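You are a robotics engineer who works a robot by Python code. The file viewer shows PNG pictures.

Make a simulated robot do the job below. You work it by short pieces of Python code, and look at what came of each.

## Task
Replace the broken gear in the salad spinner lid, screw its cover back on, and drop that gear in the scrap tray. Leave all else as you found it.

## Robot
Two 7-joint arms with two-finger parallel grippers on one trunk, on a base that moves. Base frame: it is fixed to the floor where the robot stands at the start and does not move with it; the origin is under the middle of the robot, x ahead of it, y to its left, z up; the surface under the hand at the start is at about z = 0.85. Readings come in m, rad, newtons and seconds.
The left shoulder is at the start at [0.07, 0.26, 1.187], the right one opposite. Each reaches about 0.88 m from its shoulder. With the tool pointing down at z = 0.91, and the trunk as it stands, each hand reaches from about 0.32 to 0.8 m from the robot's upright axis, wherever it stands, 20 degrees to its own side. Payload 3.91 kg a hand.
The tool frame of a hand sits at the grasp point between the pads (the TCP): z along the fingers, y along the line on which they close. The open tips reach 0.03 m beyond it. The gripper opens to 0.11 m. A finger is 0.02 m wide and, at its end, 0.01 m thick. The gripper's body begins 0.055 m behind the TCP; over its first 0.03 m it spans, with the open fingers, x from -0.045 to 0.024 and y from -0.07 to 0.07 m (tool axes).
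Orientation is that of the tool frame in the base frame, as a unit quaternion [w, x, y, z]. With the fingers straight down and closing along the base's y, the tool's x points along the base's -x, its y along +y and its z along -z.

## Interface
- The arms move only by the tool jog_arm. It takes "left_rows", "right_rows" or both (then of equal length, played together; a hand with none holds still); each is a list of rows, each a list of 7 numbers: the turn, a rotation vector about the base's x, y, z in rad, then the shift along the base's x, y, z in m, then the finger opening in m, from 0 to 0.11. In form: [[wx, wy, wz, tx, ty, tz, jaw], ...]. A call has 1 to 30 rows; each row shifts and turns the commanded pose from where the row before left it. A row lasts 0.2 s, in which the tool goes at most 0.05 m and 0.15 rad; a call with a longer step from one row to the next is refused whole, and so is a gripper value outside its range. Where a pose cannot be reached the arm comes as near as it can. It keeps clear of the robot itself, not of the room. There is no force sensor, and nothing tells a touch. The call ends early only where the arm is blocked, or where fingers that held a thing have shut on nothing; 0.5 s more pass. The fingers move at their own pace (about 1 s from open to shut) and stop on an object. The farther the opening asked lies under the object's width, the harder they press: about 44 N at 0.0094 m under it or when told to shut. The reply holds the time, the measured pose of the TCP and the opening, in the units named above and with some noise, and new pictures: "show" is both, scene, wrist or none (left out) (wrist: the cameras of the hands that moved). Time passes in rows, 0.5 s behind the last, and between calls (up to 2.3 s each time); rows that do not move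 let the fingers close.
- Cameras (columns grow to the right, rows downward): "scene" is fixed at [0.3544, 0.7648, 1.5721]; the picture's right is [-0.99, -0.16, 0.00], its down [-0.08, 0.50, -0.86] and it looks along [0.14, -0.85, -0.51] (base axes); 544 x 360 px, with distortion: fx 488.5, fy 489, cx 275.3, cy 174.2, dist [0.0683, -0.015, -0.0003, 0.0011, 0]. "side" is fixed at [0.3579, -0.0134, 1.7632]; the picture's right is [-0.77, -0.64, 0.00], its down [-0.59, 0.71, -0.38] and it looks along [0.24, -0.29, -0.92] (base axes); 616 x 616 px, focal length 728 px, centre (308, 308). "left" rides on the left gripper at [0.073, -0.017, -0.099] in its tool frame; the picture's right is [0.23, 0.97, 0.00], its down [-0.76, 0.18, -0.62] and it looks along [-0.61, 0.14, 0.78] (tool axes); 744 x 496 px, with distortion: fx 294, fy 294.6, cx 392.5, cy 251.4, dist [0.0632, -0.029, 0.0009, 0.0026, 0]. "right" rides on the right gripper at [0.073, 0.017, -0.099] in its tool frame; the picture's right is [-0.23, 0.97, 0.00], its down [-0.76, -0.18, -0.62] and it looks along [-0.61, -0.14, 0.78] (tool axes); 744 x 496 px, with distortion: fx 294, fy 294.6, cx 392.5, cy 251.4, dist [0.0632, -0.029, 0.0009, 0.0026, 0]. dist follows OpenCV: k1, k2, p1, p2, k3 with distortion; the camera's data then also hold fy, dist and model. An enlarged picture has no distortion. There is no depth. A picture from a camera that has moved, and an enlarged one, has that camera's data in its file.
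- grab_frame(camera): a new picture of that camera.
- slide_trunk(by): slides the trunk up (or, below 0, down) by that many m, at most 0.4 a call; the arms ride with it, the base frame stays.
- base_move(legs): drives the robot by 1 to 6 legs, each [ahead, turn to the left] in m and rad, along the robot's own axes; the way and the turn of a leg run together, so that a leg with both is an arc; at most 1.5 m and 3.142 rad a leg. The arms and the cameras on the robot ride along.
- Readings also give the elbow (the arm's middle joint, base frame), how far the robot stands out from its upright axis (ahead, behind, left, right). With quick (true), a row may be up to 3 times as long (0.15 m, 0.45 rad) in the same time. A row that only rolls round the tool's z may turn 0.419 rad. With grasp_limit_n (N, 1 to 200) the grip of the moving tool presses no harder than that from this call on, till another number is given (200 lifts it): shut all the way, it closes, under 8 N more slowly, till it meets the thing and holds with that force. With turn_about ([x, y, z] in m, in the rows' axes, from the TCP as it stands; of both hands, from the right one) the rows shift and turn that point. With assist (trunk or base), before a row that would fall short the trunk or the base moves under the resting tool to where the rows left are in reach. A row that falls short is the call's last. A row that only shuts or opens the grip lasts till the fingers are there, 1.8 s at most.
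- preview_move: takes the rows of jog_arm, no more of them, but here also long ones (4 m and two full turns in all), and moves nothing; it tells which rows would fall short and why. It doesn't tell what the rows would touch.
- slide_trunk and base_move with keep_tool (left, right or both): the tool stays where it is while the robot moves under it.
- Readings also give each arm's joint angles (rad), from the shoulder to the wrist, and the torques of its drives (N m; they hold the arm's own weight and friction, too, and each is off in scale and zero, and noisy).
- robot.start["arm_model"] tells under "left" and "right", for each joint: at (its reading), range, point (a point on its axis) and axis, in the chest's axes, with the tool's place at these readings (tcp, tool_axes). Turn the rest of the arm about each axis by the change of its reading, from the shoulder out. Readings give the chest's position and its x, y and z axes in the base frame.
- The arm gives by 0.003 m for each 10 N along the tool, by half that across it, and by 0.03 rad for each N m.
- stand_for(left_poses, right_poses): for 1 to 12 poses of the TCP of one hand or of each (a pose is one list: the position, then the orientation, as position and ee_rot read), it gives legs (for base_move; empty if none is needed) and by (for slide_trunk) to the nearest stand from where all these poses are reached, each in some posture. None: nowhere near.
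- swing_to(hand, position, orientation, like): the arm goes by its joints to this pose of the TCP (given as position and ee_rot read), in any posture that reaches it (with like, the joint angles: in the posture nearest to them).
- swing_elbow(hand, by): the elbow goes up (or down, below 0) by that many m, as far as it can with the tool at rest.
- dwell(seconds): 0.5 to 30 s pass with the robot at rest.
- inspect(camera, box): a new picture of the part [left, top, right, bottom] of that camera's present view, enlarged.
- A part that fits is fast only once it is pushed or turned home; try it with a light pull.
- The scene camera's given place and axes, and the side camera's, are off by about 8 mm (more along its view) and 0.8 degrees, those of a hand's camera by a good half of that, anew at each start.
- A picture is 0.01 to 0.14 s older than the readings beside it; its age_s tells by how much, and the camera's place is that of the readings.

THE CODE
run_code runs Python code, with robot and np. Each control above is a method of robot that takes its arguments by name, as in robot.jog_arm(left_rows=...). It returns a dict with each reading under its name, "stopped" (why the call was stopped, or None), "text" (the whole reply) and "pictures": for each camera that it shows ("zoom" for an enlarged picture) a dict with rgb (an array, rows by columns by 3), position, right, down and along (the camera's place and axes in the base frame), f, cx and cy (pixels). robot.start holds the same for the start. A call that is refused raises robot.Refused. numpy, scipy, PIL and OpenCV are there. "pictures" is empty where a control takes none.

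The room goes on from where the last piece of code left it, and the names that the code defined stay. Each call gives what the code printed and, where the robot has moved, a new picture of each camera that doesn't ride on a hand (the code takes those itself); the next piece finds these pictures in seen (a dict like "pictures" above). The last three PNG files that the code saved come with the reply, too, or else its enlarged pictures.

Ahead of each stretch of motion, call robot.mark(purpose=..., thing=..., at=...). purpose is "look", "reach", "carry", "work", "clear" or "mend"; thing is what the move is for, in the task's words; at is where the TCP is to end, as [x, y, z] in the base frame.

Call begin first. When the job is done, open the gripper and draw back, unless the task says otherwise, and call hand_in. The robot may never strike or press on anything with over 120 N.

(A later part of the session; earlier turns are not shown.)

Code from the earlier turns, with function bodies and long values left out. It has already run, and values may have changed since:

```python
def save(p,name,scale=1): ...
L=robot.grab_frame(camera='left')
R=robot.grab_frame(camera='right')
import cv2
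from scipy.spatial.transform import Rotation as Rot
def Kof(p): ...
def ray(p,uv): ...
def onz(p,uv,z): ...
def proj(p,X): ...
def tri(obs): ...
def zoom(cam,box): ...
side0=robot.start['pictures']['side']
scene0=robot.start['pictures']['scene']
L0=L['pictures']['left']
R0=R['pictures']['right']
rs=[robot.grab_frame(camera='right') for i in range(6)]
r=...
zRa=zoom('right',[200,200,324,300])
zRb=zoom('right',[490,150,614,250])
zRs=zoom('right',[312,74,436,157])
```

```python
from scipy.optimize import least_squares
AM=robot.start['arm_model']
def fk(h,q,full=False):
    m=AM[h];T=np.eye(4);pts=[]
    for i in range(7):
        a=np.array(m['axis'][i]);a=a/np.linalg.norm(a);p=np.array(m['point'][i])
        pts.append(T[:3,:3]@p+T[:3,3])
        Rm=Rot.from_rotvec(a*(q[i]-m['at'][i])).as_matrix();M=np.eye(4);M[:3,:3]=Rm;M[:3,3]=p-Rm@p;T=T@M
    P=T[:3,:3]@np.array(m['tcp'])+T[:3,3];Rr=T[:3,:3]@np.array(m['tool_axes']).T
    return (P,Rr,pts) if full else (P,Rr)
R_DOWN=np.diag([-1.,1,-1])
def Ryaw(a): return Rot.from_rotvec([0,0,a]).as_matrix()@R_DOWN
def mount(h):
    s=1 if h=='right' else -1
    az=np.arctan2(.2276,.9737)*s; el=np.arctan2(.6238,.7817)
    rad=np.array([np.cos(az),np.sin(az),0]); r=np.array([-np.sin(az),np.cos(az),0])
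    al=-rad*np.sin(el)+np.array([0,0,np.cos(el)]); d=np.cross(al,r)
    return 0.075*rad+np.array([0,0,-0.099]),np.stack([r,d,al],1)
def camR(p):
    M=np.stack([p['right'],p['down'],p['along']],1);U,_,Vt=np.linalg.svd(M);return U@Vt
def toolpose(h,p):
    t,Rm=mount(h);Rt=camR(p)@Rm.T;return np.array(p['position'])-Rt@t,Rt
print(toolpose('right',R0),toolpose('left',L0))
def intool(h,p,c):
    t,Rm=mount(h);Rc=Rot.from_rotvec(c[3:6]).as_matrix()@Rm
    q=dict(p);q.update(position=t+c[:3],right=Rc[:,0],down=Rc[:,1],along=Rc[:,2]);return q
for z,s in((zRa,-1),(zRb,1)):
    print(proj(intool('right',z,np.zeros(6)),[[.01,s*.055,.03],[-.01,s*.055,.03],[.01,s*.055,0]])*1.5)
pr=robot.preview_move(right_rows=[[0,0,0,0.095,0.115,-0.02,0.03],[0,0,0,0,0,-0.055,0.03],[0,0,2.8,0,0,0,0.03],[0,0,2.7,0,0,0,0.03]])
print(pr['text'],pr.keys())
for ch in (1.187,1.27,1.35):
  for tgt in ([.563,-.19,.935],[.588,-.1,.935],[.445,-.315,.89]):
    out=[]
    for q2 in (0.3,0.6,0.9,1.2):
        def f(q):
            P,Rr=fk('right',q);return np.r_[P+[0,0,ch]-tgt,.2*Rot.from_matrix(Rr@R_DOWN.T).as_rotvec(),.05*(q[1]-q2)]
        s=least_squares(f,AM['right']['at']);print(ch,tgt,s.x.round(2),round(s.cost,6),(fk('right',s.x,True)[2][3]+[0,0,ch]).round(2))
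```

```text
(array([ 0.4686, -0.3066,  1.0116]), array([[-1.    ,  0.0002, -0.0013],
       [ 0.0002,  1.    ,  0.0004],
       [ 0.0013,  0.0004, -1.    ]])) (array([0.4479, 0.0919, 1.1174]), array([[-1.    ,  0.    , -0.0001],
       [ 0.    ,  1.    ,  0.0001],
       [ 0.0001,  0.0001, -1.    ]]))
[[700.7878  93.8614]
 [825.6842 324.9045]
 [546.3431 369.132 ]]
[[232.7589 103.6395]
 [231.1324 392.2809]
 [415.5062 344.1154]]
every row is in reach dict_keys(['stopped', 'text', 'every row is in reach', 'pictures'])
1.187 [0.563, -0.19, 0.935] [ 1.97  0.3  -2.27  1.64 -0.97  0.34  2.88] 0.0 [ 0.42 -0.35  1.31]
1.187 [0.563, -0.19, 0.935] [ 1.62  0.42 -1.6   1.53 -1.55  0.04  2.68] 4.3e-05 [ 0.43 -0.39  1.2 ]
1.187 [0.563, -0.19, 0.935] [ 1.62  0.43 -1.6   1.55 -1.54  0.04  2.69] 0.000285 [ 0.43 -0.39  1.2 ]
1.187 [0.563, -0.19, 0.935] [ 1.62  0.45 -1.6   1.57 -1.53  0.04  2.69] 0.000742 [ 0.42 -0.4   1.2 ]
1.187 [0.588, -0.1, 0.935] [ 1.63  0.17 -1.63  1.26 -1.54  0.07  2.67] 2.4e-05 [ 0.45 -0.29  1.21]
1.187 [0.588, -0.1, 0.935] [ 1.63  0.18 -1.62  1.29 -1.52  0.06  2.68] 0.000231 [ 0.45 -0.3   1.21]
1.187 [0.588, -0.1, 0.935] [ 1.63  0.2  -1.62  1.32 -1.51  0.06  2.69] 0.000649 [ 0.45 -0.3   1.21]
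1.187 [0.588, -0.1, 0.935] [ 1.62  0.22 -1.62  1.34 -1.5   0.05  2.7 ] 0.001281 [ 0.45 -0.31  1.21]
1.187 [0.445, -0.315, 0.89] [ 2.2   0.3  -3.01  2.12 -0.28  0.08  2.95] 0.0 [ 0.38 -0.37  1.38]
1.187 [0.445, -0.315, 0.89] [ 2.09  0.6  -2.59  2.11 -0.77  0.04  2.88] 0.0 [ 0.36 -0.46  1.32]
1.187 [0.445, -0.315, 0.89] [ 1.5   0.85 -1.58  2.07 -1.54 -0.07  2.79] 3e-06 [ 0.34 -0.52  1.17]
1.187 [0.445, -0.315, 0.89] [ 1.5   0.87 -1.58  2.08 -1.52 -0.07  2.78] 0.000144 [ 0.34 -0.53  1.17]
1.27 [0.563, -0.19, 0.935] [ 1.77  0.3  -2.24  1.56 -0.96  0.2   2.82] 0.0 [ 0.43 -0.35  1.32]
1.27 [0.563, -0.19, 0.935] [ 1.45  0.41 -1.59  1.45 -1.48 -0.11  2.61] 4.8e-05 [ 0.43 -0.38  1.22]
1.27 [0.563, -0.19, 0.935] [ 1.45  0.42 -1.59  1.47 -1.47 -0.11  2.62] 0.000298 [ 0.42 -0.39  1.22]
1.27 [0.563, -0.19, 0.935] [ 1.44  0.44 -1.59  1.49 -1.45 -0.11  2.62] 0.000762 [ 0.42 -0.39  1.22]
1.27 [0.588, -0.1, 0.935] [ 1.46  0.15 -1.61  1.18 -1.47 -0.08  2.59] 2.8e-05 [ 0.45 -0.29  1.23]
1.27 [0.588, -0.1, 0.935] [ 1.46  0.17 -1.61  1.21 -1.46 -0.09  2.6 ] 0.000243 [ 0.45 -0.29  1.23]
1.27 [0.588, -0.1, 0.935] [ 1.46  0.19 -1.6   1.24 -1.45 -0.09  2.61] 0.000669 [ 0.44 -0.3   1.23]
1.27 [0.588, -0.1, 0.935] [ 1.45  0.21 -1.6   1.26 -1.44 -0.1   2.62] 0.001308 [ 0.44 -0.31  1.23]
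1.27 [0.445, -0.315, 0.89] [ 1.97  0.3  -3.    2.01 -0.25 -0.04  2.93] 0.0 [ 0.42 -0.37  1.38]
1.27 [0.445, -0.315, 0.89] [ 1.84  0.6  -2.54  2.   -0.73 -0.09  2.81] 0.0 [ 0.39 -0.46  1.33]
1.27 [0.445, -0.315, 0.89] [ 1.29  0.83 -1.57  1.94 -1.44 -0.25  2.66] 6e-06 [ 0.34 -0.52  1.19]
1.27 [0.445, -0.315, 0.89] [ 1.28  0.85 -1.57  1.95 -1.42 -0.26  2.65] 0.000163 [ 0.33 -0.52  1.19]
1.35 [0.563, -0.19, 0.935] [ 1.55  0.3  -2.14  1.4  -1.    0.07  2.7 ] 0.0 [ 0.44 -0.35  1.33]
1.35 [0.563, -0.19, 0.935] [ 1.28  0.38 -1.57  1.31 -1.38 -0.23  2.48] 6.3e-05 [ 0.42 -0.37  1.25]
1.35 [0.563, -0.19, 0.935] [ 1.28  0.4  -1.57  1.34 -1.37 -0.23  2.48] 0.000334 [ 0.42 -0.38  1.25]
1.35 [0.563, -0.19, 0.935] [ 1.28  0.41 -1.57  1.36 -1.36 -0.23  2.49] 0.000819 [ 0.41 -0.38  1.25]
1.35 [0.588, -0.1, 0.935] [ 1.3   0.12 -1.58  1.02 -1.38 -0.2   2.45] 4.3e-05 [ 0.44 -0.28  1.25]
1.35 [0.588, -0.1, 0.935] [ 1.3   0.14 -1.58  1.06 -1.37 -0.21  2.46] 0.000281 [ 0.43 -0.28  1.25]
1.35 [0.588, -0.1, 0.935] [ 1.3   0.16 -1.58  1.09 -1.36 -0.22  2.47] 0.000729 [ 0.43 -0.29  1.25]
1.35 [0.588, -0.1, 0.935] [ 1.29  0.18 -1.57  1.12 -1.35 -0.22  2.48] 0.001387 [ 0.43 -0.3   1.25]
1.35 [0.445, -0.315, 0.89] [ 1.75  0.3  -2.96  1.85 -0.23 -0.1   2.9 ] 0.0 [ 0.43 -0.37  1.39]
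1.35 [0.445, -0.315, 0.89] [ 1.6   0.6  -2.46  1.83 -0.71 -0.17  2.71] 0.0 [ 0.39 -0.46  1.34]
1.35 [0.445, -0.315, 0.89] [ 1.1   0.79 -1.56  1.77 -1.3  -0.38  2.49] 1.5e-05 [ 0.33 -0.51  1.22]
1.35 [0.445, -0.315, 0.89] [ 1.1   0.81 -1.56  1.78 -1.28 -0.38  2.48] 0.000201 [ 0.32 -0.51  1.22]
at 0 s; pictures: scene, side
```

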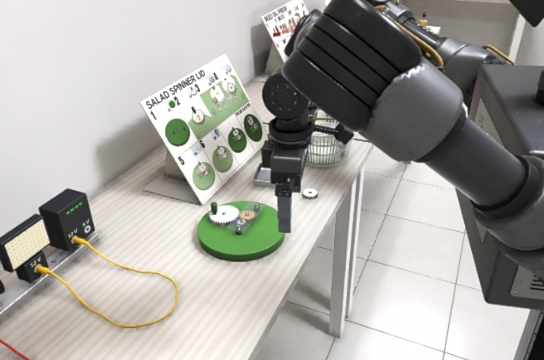

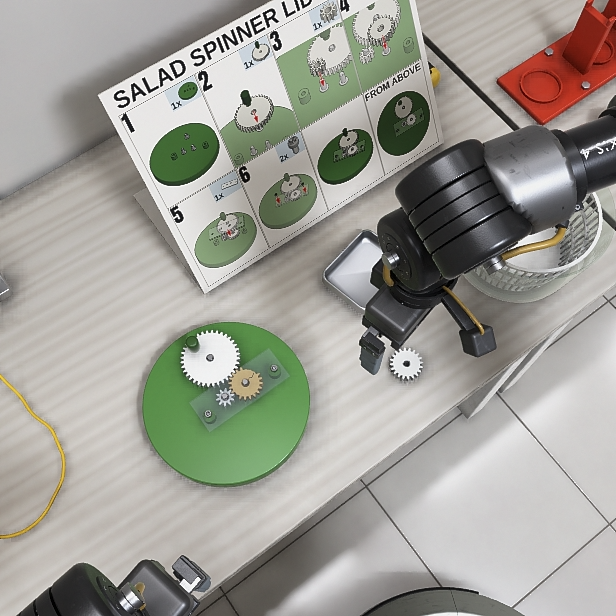

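```python
SZ={'right':(744,496),'left':(744,496),'side':(616,616),'scene':(544,360)}
def frame(cam): return robot.grab_frame(camera=cam)['pictures'][cam]
def zpx(cam,uv,mag=6):
    W,H=SZ[cam];w,h=W/mag,H/mag
    u=np.clip(uv[0],w/2,W-w/2);v=np.clip(uv[1],h/2,H-h/2)
    return zoom(cam,[u-w/2,v-h/2,u+w/2,v+h/2])
def zat(cam,X,mag=6): return zpx(cam,proj(frame(cam),X),mag)
side_lid0=zpx('side',(237,378),5.5)
side_sp0=zpx('side',(406,363),6)
side_all0=zpx('side',(226,403),3.3)
scene_lid0=zpx('scene',(241,228),5.5)
zR_L0=zpx('right',(982/1.5,349/1.5),6)
zL_lid0=zpx('left',(170,200),5)
save(side_lid0,'a.png',2);save(zR_L0,'b.png',1.5);save(zL_lid0,'c.png',1.5)
```

```text
at 0 s; pictures: a.png, b.png, c.png
```

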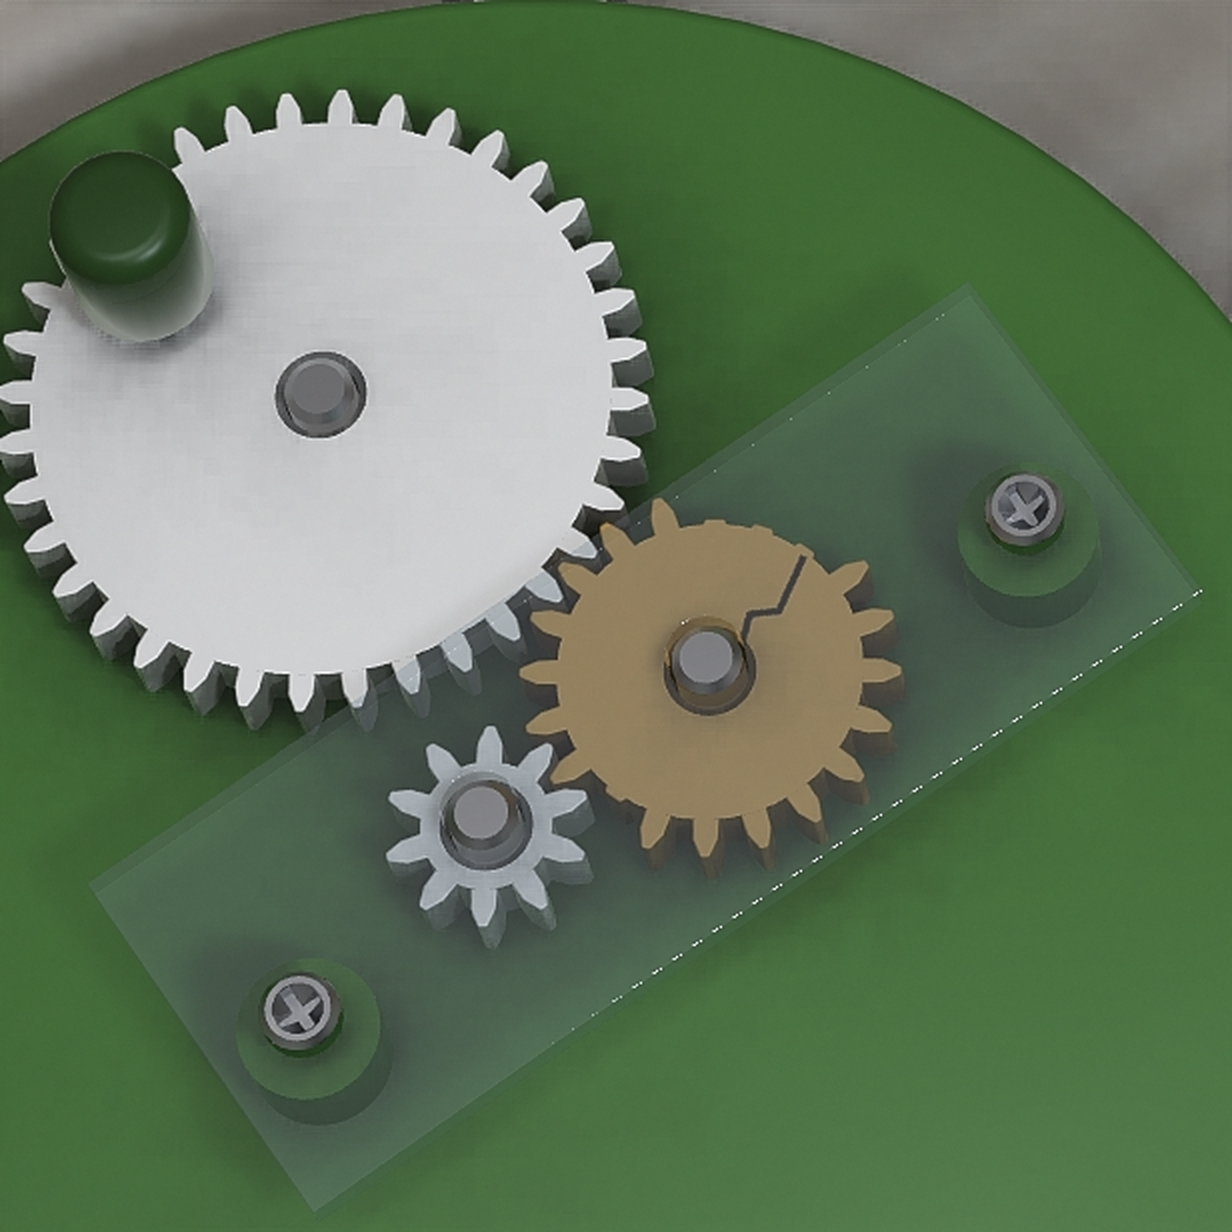

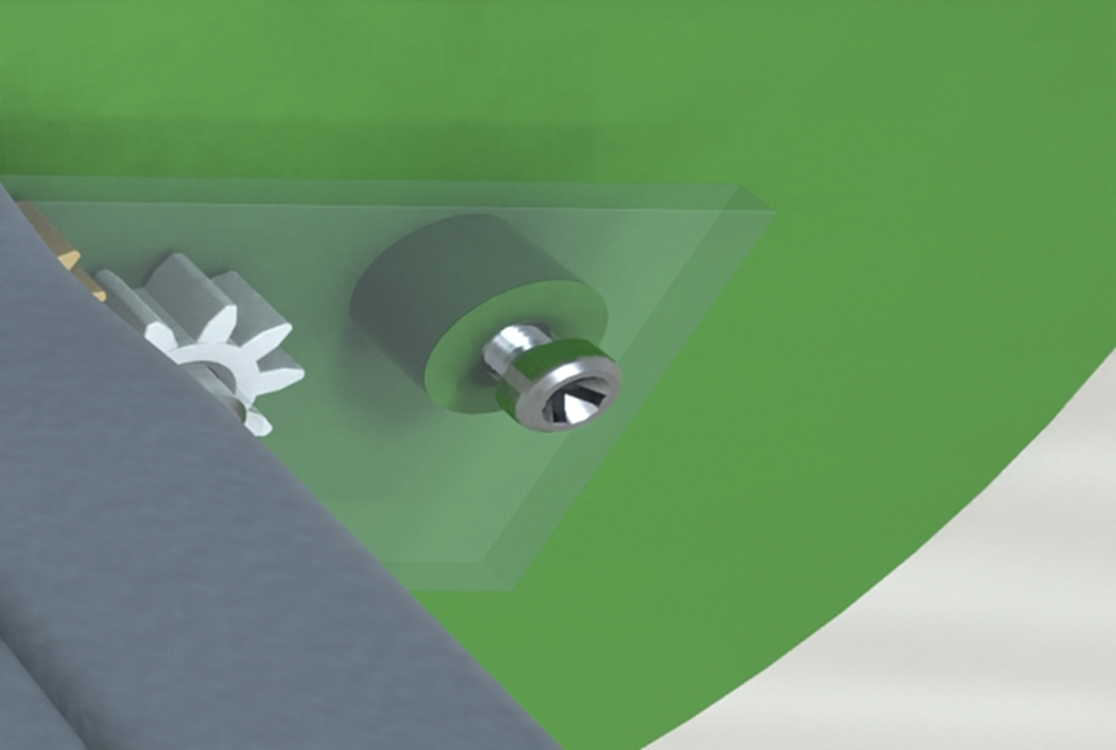

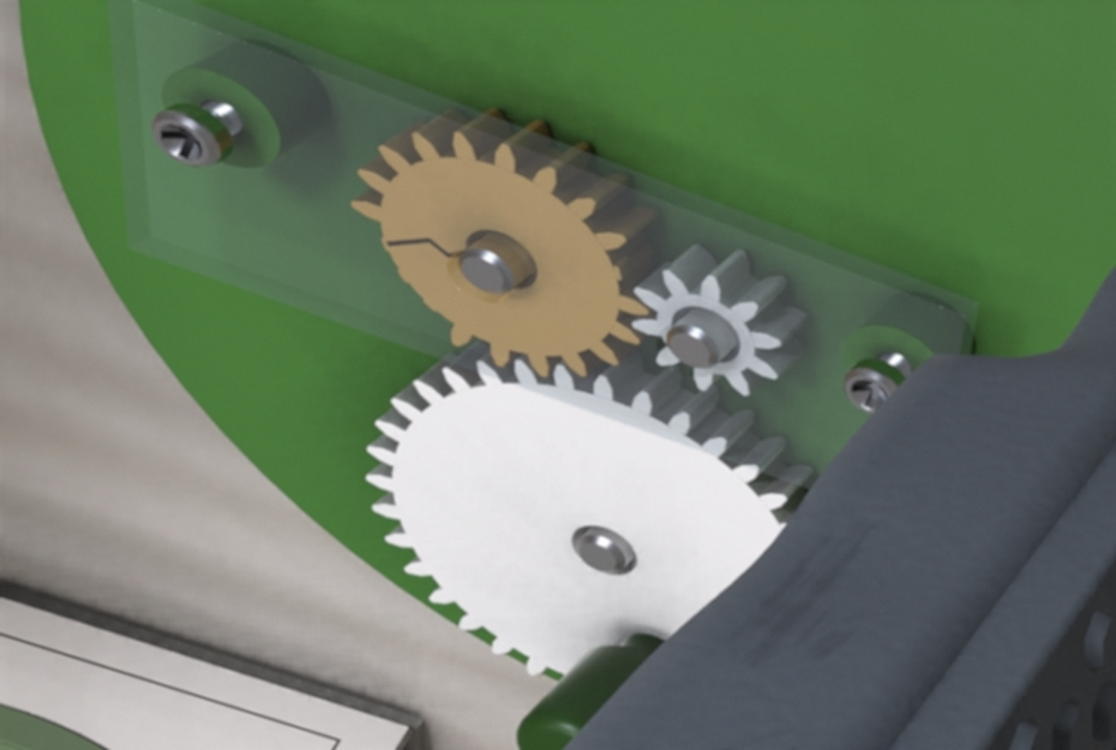

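```python
zLa=zoom('left',[200,140,324,240]); zLb=zoom('left',[450,200,574,300])
def pose(h): return toolpose(h,frame(h))
def yaw_of(Rt):
    M=Rt@R_DOWN.T;return np.arctan2(M[1,0]-M[0,1],M[0,0]+M[1,1])
def ease(n):
    t=np.linspace(0,1,n+1);s=t*t*(3-2*t);return np.diff(s)
def rows_for(dp,dw,jaw,n=None,jaw0=None):
    dp=np.array(dp,float);dw=np.array(dw,float)
    if n is None: n=int(max(2,np.ceil(1.5*np.linalg.norm(dp)/.04),np.ceil(1.5*np.linalg.norm(dw)/.145)))
    e=ease(n);c=np.cumsum(e)
    return [[*map(float,dw*k),*map(float,dp*k),float(jaw if jaw0 is None else np.clip(jaw0+(jaw-jaw0)*cc,0,.11))] for k,cc in zip(e,c)]
LOG=[]
def rep(r,h='right'):
    P,Rt=pose(h);LOG.append((r,h,P,Rt))
    print(h,'t',r['time'],'stop',r['stopped'],'P',P,'yaw %.4f'%yaw_of(Rt),'z',Rt[:,2],'gap',r[h+'_finger_gap'],'read',r[h+'_position'])
    print('   q',r[h+'_joint angles'],'tau',r[h+'_joint torques'],'chest',r['chest position'])
robot.mark(purpose='reach',thing='right screw of the cover',at=[0.563,-0.19,0.935])
P,Rt=pose('right')
r=robot.jog_arm(right_rows=rows_for(np.array([0.563,-0.19,0.99])-P,[0,0,0],0.03,jaw0=.11));rep(r)
R1=frame('right');save(R1,'a.png',1.5)
```

```text
right t 1.8 stop None P [ 0.5638 -0.1884  0.9888] yaw 0.0004 z [ 0.0014 -0.0018 -1.    ] gap 0.0297 read [0.5629, -0.188, 0.99]
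   q [1.963, 0.358, -2.037, 1.609, -1.236, 0.351, 2.798] tau [21.26, 0.8, 4.87, -5.25, -0.13, -0.23, -0.16] chest [0.0012, -0.0003, 1.187]
at 2 s; pictures: scene, side, a.png
```

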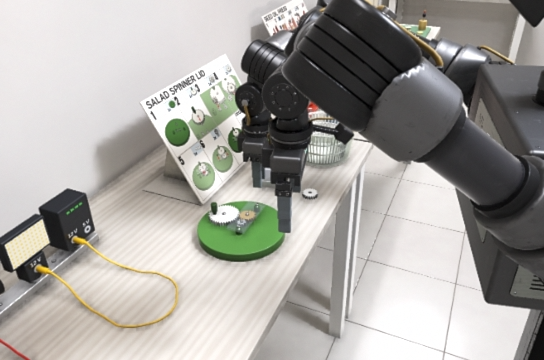

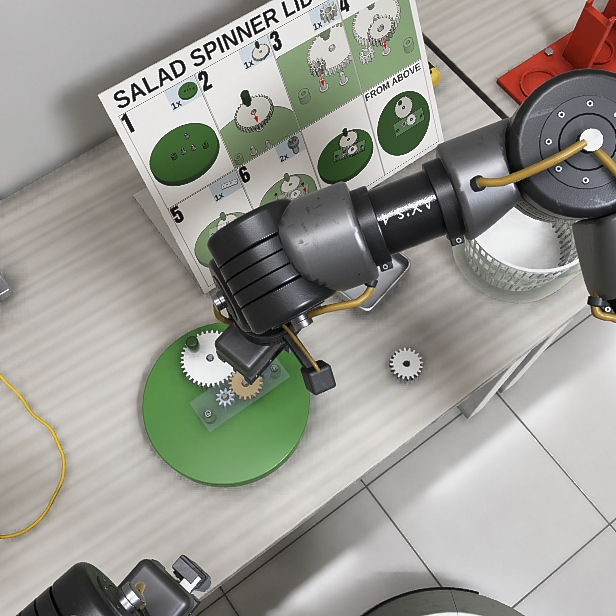

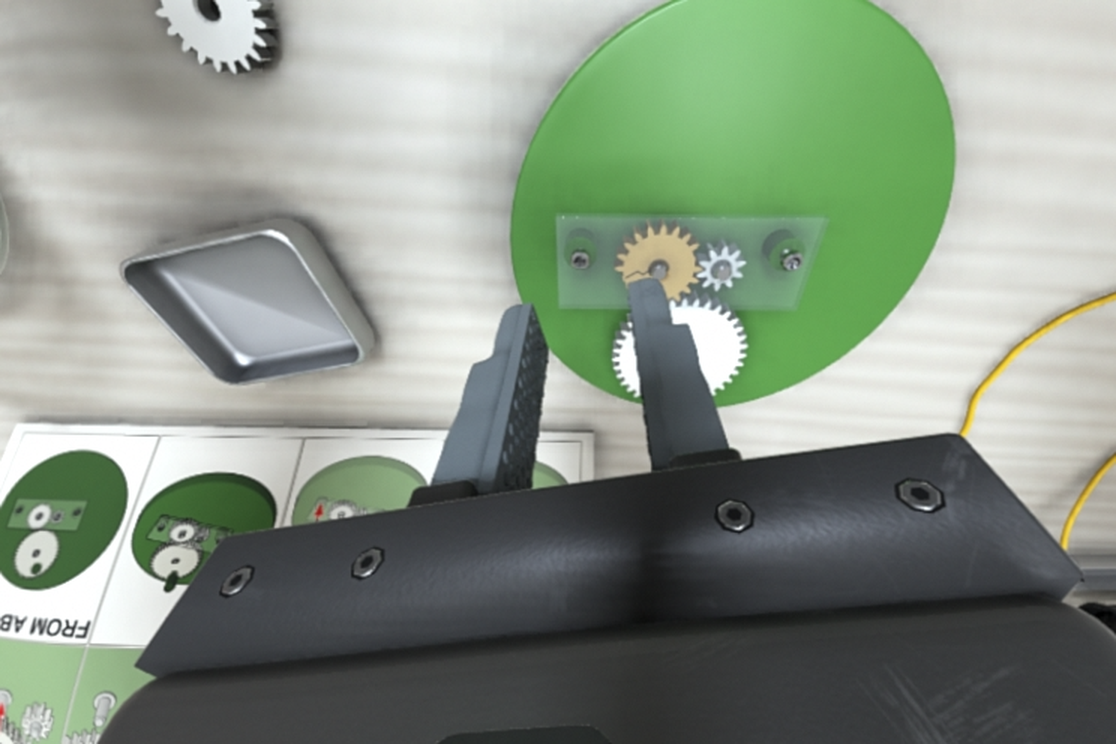

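```python
z1a=zpx('right',(395,178));z1b=zpx('right',(500,178));z1c=zpx('right',(410,255),5)
z1d=zpx('right',(140,40),6);z1e=zpx('right',(60,280),6)
save(z1a,'a.png',1.5);save(z1b,'b.png',1.5);save(z1c,'c.png',1.5)
print(toolpose('right',z1a),toolpose('right',R1))
```

```text
(array([ 0.5638, -0.1884,  0.9888]), array([[-1.    , -0.0004,  0.0014],
       [-0.0004,  1.    , -0.0018],
       [-0.0014, -0.0018, -1.    ]])) (array([ 0.5638, -0.1884,  0.9888]), array([[-1.    , -0.0004,  0.0014],
       [-0.0004,  1.    , -0.0018],
       [-0.0014, -0.0018, -1.    ]]))
at 2 s; pictures: a.png, b.png, c.png
```

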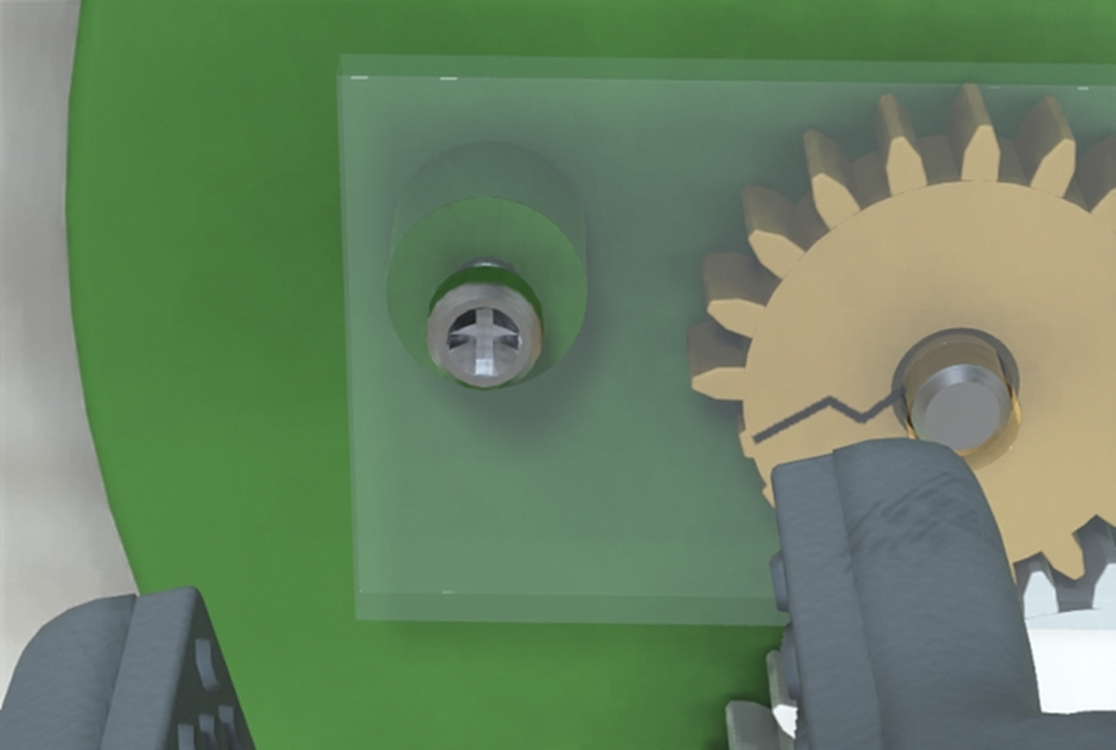

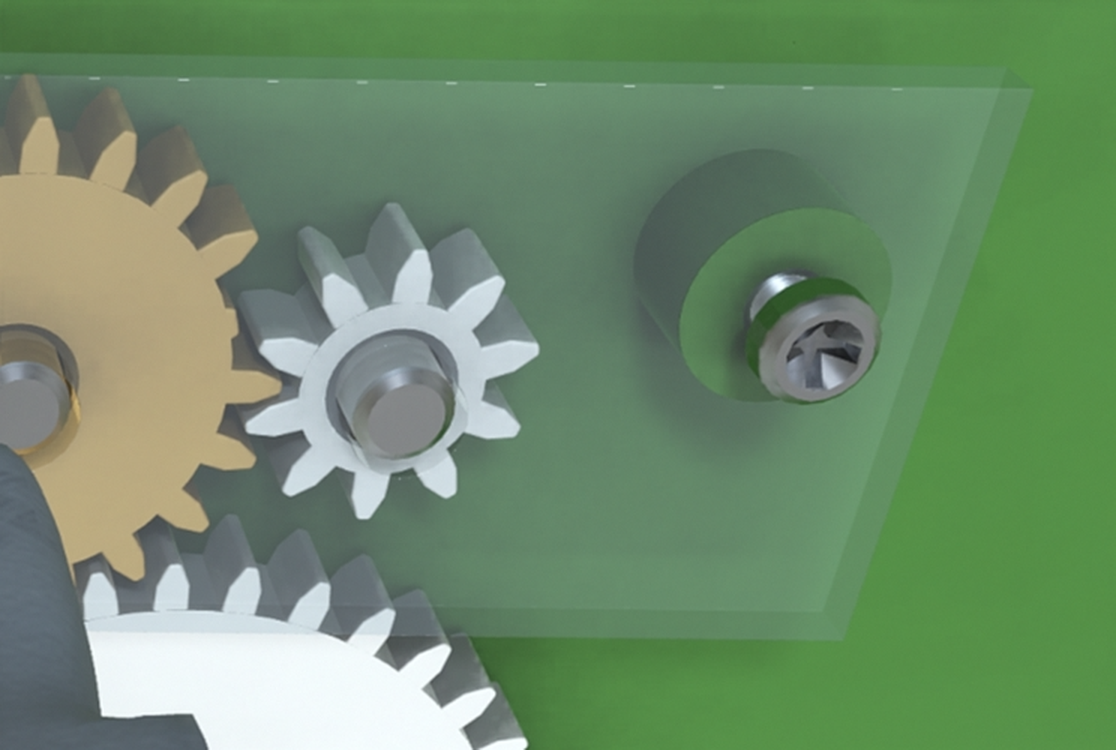

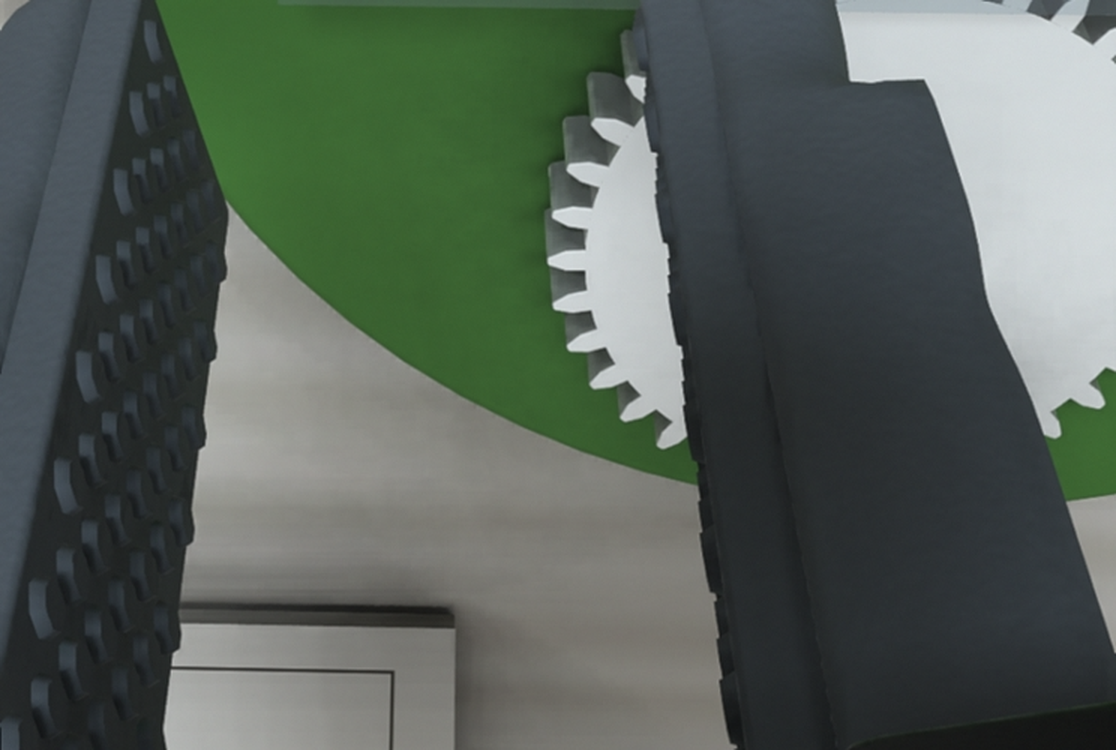

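```python
save(zLa,'a.png',1.5);save(zLb,'b.png',1.5);save(scene_lid0,'c.png',2.5)
```

```text
at 2 s; pictures: a.png, b.png, c.png
```

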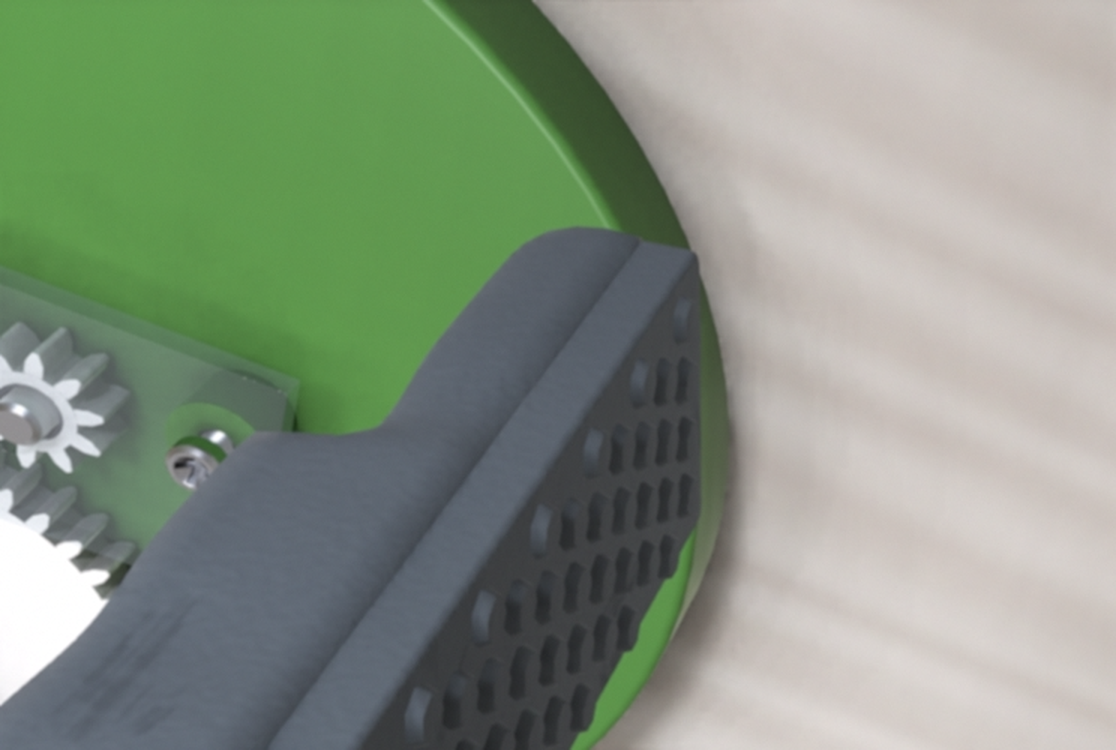

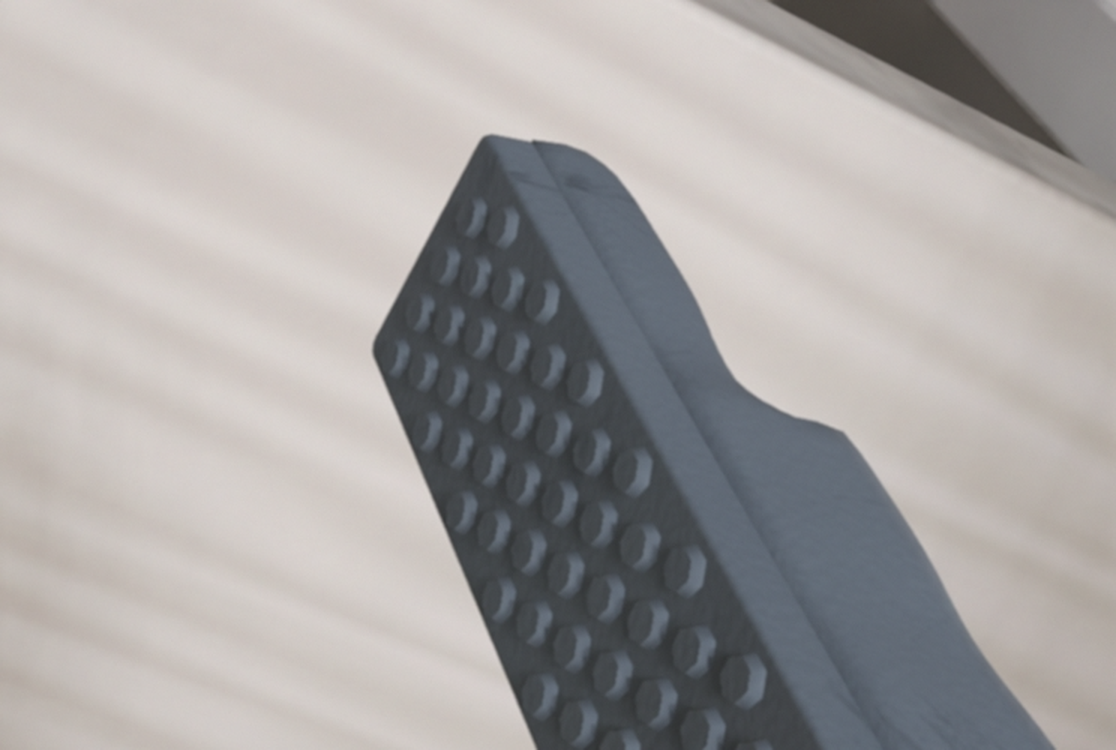

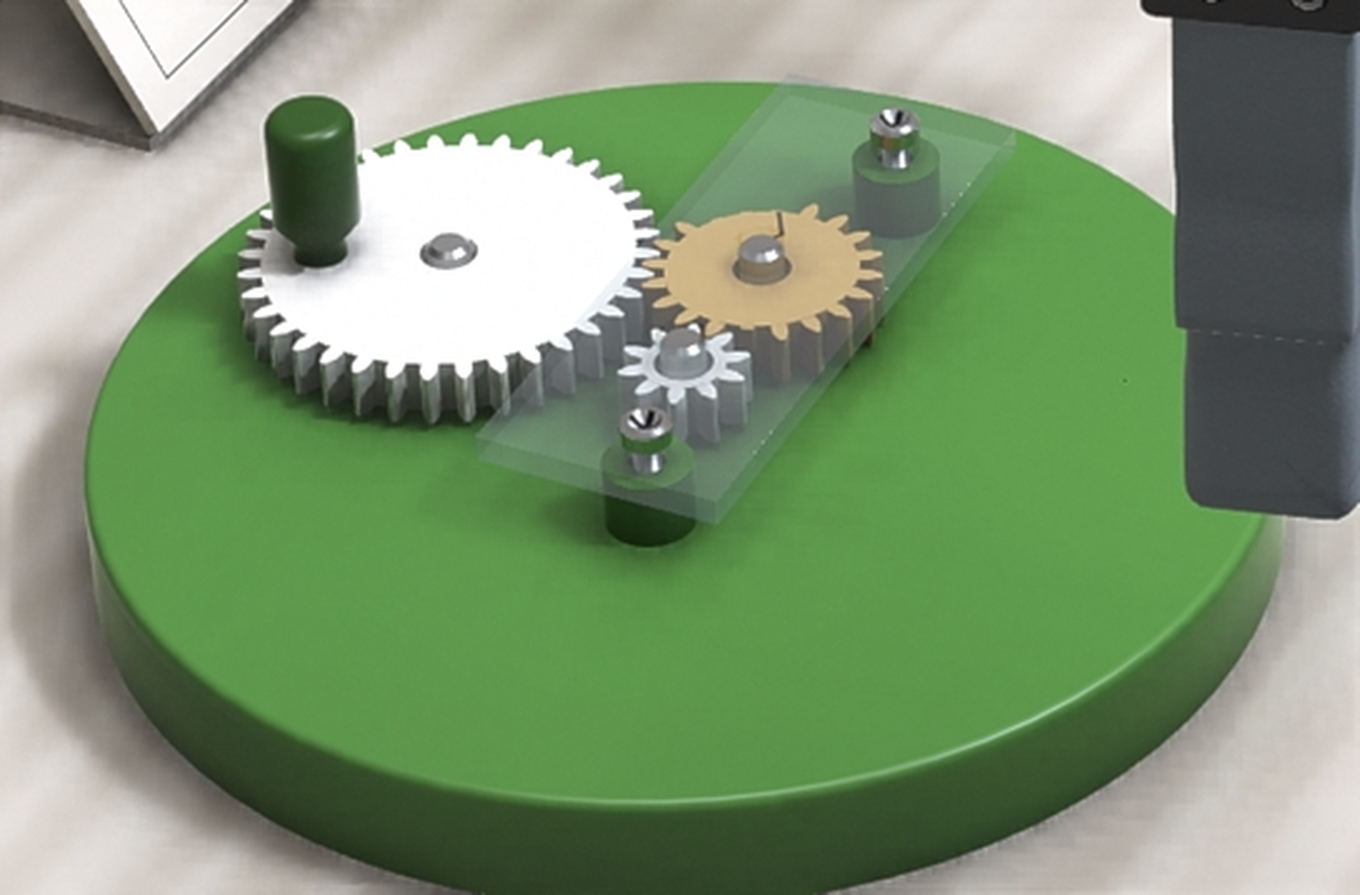

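```python
OBS=[] # (view, cam, picture, scale, name, uv)
def add(view,cam,p,s,**kw):
    for k,uv in kw.items(): OBS.append((view,cam,p,(np.array(uv,float))/s,k))
add('side','side',side_lid0,2,sL=(298,1007),sR=(1023,506),am=(706,656),ap=(481,812),ab=(319,388),NLb=(316,1212),NRt=(1202,590),FRt=(968,283),FLt=(89,883))
add('side','side',side0,1,sp=(406.3,363.3))
add('scene','scene',scene_lid0,2.5,sR=(894,119),sL=(645,419),am=(760,244),ap=(682,338),ab=(448,242),FRt=(787,73),NRt=(1015,131),NLt=(717,501),NLb=(718,524),FLt=(475,437),FLb=(477,459))
add('r0','right',zR_L0,1.5,sL=(574,399),NLt=(775,211),NLb=(738,184),FLt=(513,590),FLb=(483,562))
add('r0','right',zRs,1.5,sp=(560,386))
add('l0','left',zL_lid0,1.5,sR=(182,141),am=(484,270),ap=(690,346),ab=(601,551),sL=(869,393),NLt=(972,314),NLb=(978,302),FRt=(128,250))
add('r1','right',z1a,1.5,sR=(484.5,339),NRt=(337,76),NRb=(342,54),FRt=(356,619),FRb=(360,591),am=(962,416))
add('r1','right',z1b,1.5,sL=(824,355),NLt=(1033,89),NLb=(1007,67),FLt=(845,641),FLb=(822,611),ap=(408,419))
FP=[('right',zRa,.11,1,-1,(677,130)),('right',zRa,.11,-1,-1,(798,352)),('right',zRb,.11,1,1,(238,147)),('right',zRb,.11,-1,1,(235,428)),
    ('right',z1a,.03,1,-1,(194,586)),('right',z1a,.03,1,1,(771,467)),('right',z1c,.03,-1,-1,(231,207)),
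    ('left',zLa,.11,1,-1,(697,252)),('left',zLa,.11,-1,-1,(699,528)),('left',zLb,.11,1,1,(487,133)),('left',zLb,.11,-1,1,(371,349))]
FE=[('right',zRa,.11,1,-1,(331,750)),('right',zRa,.11,-1,-1,(632,750)),('right',zRb,.11,1,1,(660,730)),('right',zRb,.11,-1,1,(426,750)),
    ('left',zLa,.11,-1,-1,(572,750)),('left',zLb,.11,-1,1,(537,750)),('left',zLb,.11,1,1,(812,750))]
def pin(p,o,Rc,X):
    c=(np.array(X)-o)@Rc;return np.array([p['f']*c[...,0]/c[...,2]+p['cx'],p['f']*c[...,1]/c[...,2]+p['cy']]).T
ZK=dict(sL='zs',sR='zs',am='za',ap='za',ab='zb',sp='zsp')
def ptof(v,k):
    if k in ZK: return np.r_[v[k],v[ZK[k]]]
    return np.r_[v[k[:2]],v['z'+k[2]+'_']]
def rv(w): return Rot.from_rotvec(w).as_matrix()
def solveBA():
    v0=dict(sL=[.588,-.1],sR=[.563,-.19],am=[.575,-.155],ap=[.58,-.13],ab=[.63,-.15],sp=[.445,-.315],NL=[.57,-.08],NR=[.54,-.2],FL=[.61,-.09],FR=[.58,-.21],zs=[.9],za=[.9],zb=[.9],zsp=[.87],zt_=[.9],zb_=[.896],m_right=np.zeros(6),m_left=np.zeros(6),fg=[.01,.0005])
    views=sorted({o[0] for o in OBS})
    for w in views: v0['v_'+w]=np.zeros(6)
    keys=list(v0);sz=np.cumsum([0]+[len(v0[k]) for k in keys])
    un=lambda x:{k:x[sz[i]:sz[i+1]] for i,k in enumerate(keys)}
    def f(x,pr=False):
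        v=un(x);res=[]
        for w,cam,p,uv,k in OBS:
            d=v['v_'+w]
            if cam in('left','right'):
                P,Rt=toolpose(cam,p);P=P+d[:3];Rt=rv(d[3:])@Rt;t,Rm=mount(cam);c=v['m_'+cam]
                o=P+Rt@(t+c[:3]);Rc=Rt@rv(c[3:])@Rm
            else: o=p['position']+d[:3];Rc=rv(d[3:])@camR(p)
            e=pin(p,o,Rc,ptof(v,k))-uv;res+=list(e)
            if pr and np.abs(e).max()>1.5:print(w,k,e.round(1))
        for lst in(FP,FE):
          for h,p,g,sx,sy,uv in lst:
            t,Rm=mount(h);c=v['m_'+h];o=t+c[:3];Rc=rv(c[3:])@Rm
            a=pin(p,o,Rc,[sx*v['fg'][0],sy*(g/2+v['fg'][1]),.03]);uv=np.array(uv)/1.5
            if lst is FP: e=(a-uv)/1.5
            else:
                b=pin(p,o,Rc,[sx*v['fg'][0],sy*(g/2+v['fg'][1]),0]);d=(b-a)/np.linalg.norm(b-a);e=np.array([d[0]*(uv-a)[1]-d[1]*(uv-a)[0]])/2.5
            res+=list(e)
            if pr:print('f',h,sx,sy,e.round(1))
        for w in views:
            res+=list(v['v_'+w]/(np.r_[[.008]*3,[.012]*3] if w in('side','scene') else np.r_[[.0007]*3,[.0015]*3]))
        for h in('left','right'): res+=list(v['m_'+h]/np.r_[[.004]*3,[.007]*3])
        res+=list((v['fg']-[.01,.0005])/.0005)
        return np.array(res)
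    s=least_squares(f,np.concatenate([np.array(v0[k],float) for k in keys]),x_scale=1e-3)
    f(s.x,True);sd=un(np.sqrt(np.diag(np.linalg.inv(s.jac.T@s.jac))));v=un(s.x)
    for k in keys:print(k,v[k],'+-',sd[k])
    print(s.cost);return v
V=solveBA()
```

```text
side NLb [1.1 2.6]
l0 NLt [-3.   0.1]
l0 FRt [ 0.9 -1.6]
f right 1 -1 [-0.2 -0.2]
f right -1 -1 [0.7 0.2]
f right 1 1 [-0.3 -0.3]
f right -1 1 [-0.5 -1.3]
f right 1 -1 [ 1.5 -0.6]
f right 1 1 [ 0.3 -0.4]
f right -1 -1 [-0.6  3.3]
f left 1 -1 [-0.4  2.1]
f left -1 -1 [-0.  -2.8]
f left 1 1 [-0.6  0.7]
f left -1 1 [-0.1  0.5]
f right 1 -1 [-1.1]
f right -1 -1 [-0.1]
f right 1 1 [0.]
f right -1 1 [-0.5]
f left -1 -1 [0.3]
f left -1 1 [-0.5]
f left 1 1 [1.8]
sL [ 0.5959 -0.0996] +- [0.0008 0.0005]
sR [ 0.5727 -0.1945] +- [0.0007 0.0006]
am [ 0.5896 -0.1591] +- [0.0008 0.0006]
ap [ 0.5968 -0.1295] +- [0.0008 0.0005]
ab [ 0.6458 -0.1549] +- [0.0009 0.0007]
sp [ 0.4538 -0.3173] +- [0.0015 0.0011]
NL [ 0.5802 -0.0844] +- [0.0008 0.0005]
NR [ 0.5518 -0.2008] +- [0.0007 0.0006]
FL [ 0.6247 -0.0951] +- [0.0009 0.0006]
FR [ 0.5964 -0.2116] +- [0.0008 0.0007]
zs [0.8924] +- [0.001]
za [0.8876] +- [0.001]
zb [0.884] +- [0.0011]
zsp [0.8572] +- [0.0062]
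zt_ [0.8885] +- [0.001]
zb_ [0.8838] +- [0.001]
m_right [ 0.0015  0.0012  0.0023  0.0029 -0.002  -0.0037] +- [0.0003 0.0004 0.0004 0.002  0.0026 0.0016]
m_left [ 0.0053 -0.0016 -0.0019 -0.0081 -0.0022  0.0086] +- [0.0004 0.0004 0.0004 0.002  0.0029 0.0016]
fg [0.0097 0.0007] +- [0.0001 0.0001]
v_l0 [-0.0003  0.     -0.0001  0.0005  0.0003  0.0003] +- [0.0006 0.0006 0.0006 0.0014 0.0014 0.0013]
v_r0 [ 0.0003  0.0004 -0.      0.0003  0.0006 -0.0002] +- [0.0006 0.0006 0.0006 0.0014 0.0014 0.0013]
v_r1 [-0.0001 -0.0005  0.0002  0.      0.0001 -0.0005] +- [0.0005 0.0005 0.0006 0.0014 0.0014 0.0013]
v_scene [ 0.003   0.0113 -0.0005  0.0061  0.0003  0.0101] +- [0.0049 0.0037 0.0057 0.0039 0.0053 0.0031]
v_side [ 0.0025  0.0019 -0.005   0.0001 -0.0026  0.0132] +- [0.0055 0.0057 0.003  0.0062 0.0064 0.0025]
47.82396617947288
at 2 s; pictures: none, as the robot has not moved
```

```python
CMD={'right':dict(p=np.array([0.5637,-0.1889,0.989]),R=Ryaw(0),jaw=.03),'left':dict(p=np.array([0.4478,0.0919,1.1178]),R=Ryaw(0),jaw=.11)}
def apply(h,rows):
    c=CMD[h]
    for w in rows: c['p']=c['p']+np.array(w[3:6]);c['R']=rv(w[:3])@c['R'];c['jaw']=w[6]
def jog(h,rows,**kw):
    r=robot.jog_arm(**{h+'_rows':[[float(a) for a in w] for w in rows]},**kw);apply(h,rows);rep(r,h)
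    print('   cmd',CMD[h]['p'],'yaw %.4f'%yaw_of(CMD[h]['R']))
    if r['stopped']:print(r['text'])
    return r
def goto(h,p,dyaw=0,jaw=None,n=None,**kw):
    c=CMD[h];return jog(h,rows_for(np.array(p)-c['p'],[0,0,dyaw],c['jaw'] if jaw is None else jaw,n),**kw)
r=goto('right',[0.5727,-0.1945,0.928],-0.1,.02,n=6)
z2a=zpx('right',(392,205));z2b=zpx('right',(392,215),3);R2=frame('right')
save(z2a,'a.png',1.5);save(z2b,'b.png',1.5);z2s=zat('scene',[0.563,-0.19,0.91],8);save(z2s,'c.png',2)
```

```text
right t 3.4 stop None P [ 0.5729 -0.1935  0.9272] yaw -0.1036 z [-0.0035 -0.0027 -1.    ] gap 0.02 read [0.5746, -0.1945, 0.9284]
   q [1.838, 0.354, -2.051, 1.545, -1.196, 0.262, 2.852] tau [21.74, -0.42, 5.13, -4.92, -0.19, -0.02, -0.2] chest [0.0014, 0.0, 1.187]
   cmd [ 0.5727 -0.1945  0.928 ] yaw -0.1000
at 3 s; pictures: scene, side, a.png, b.png, c.png
```

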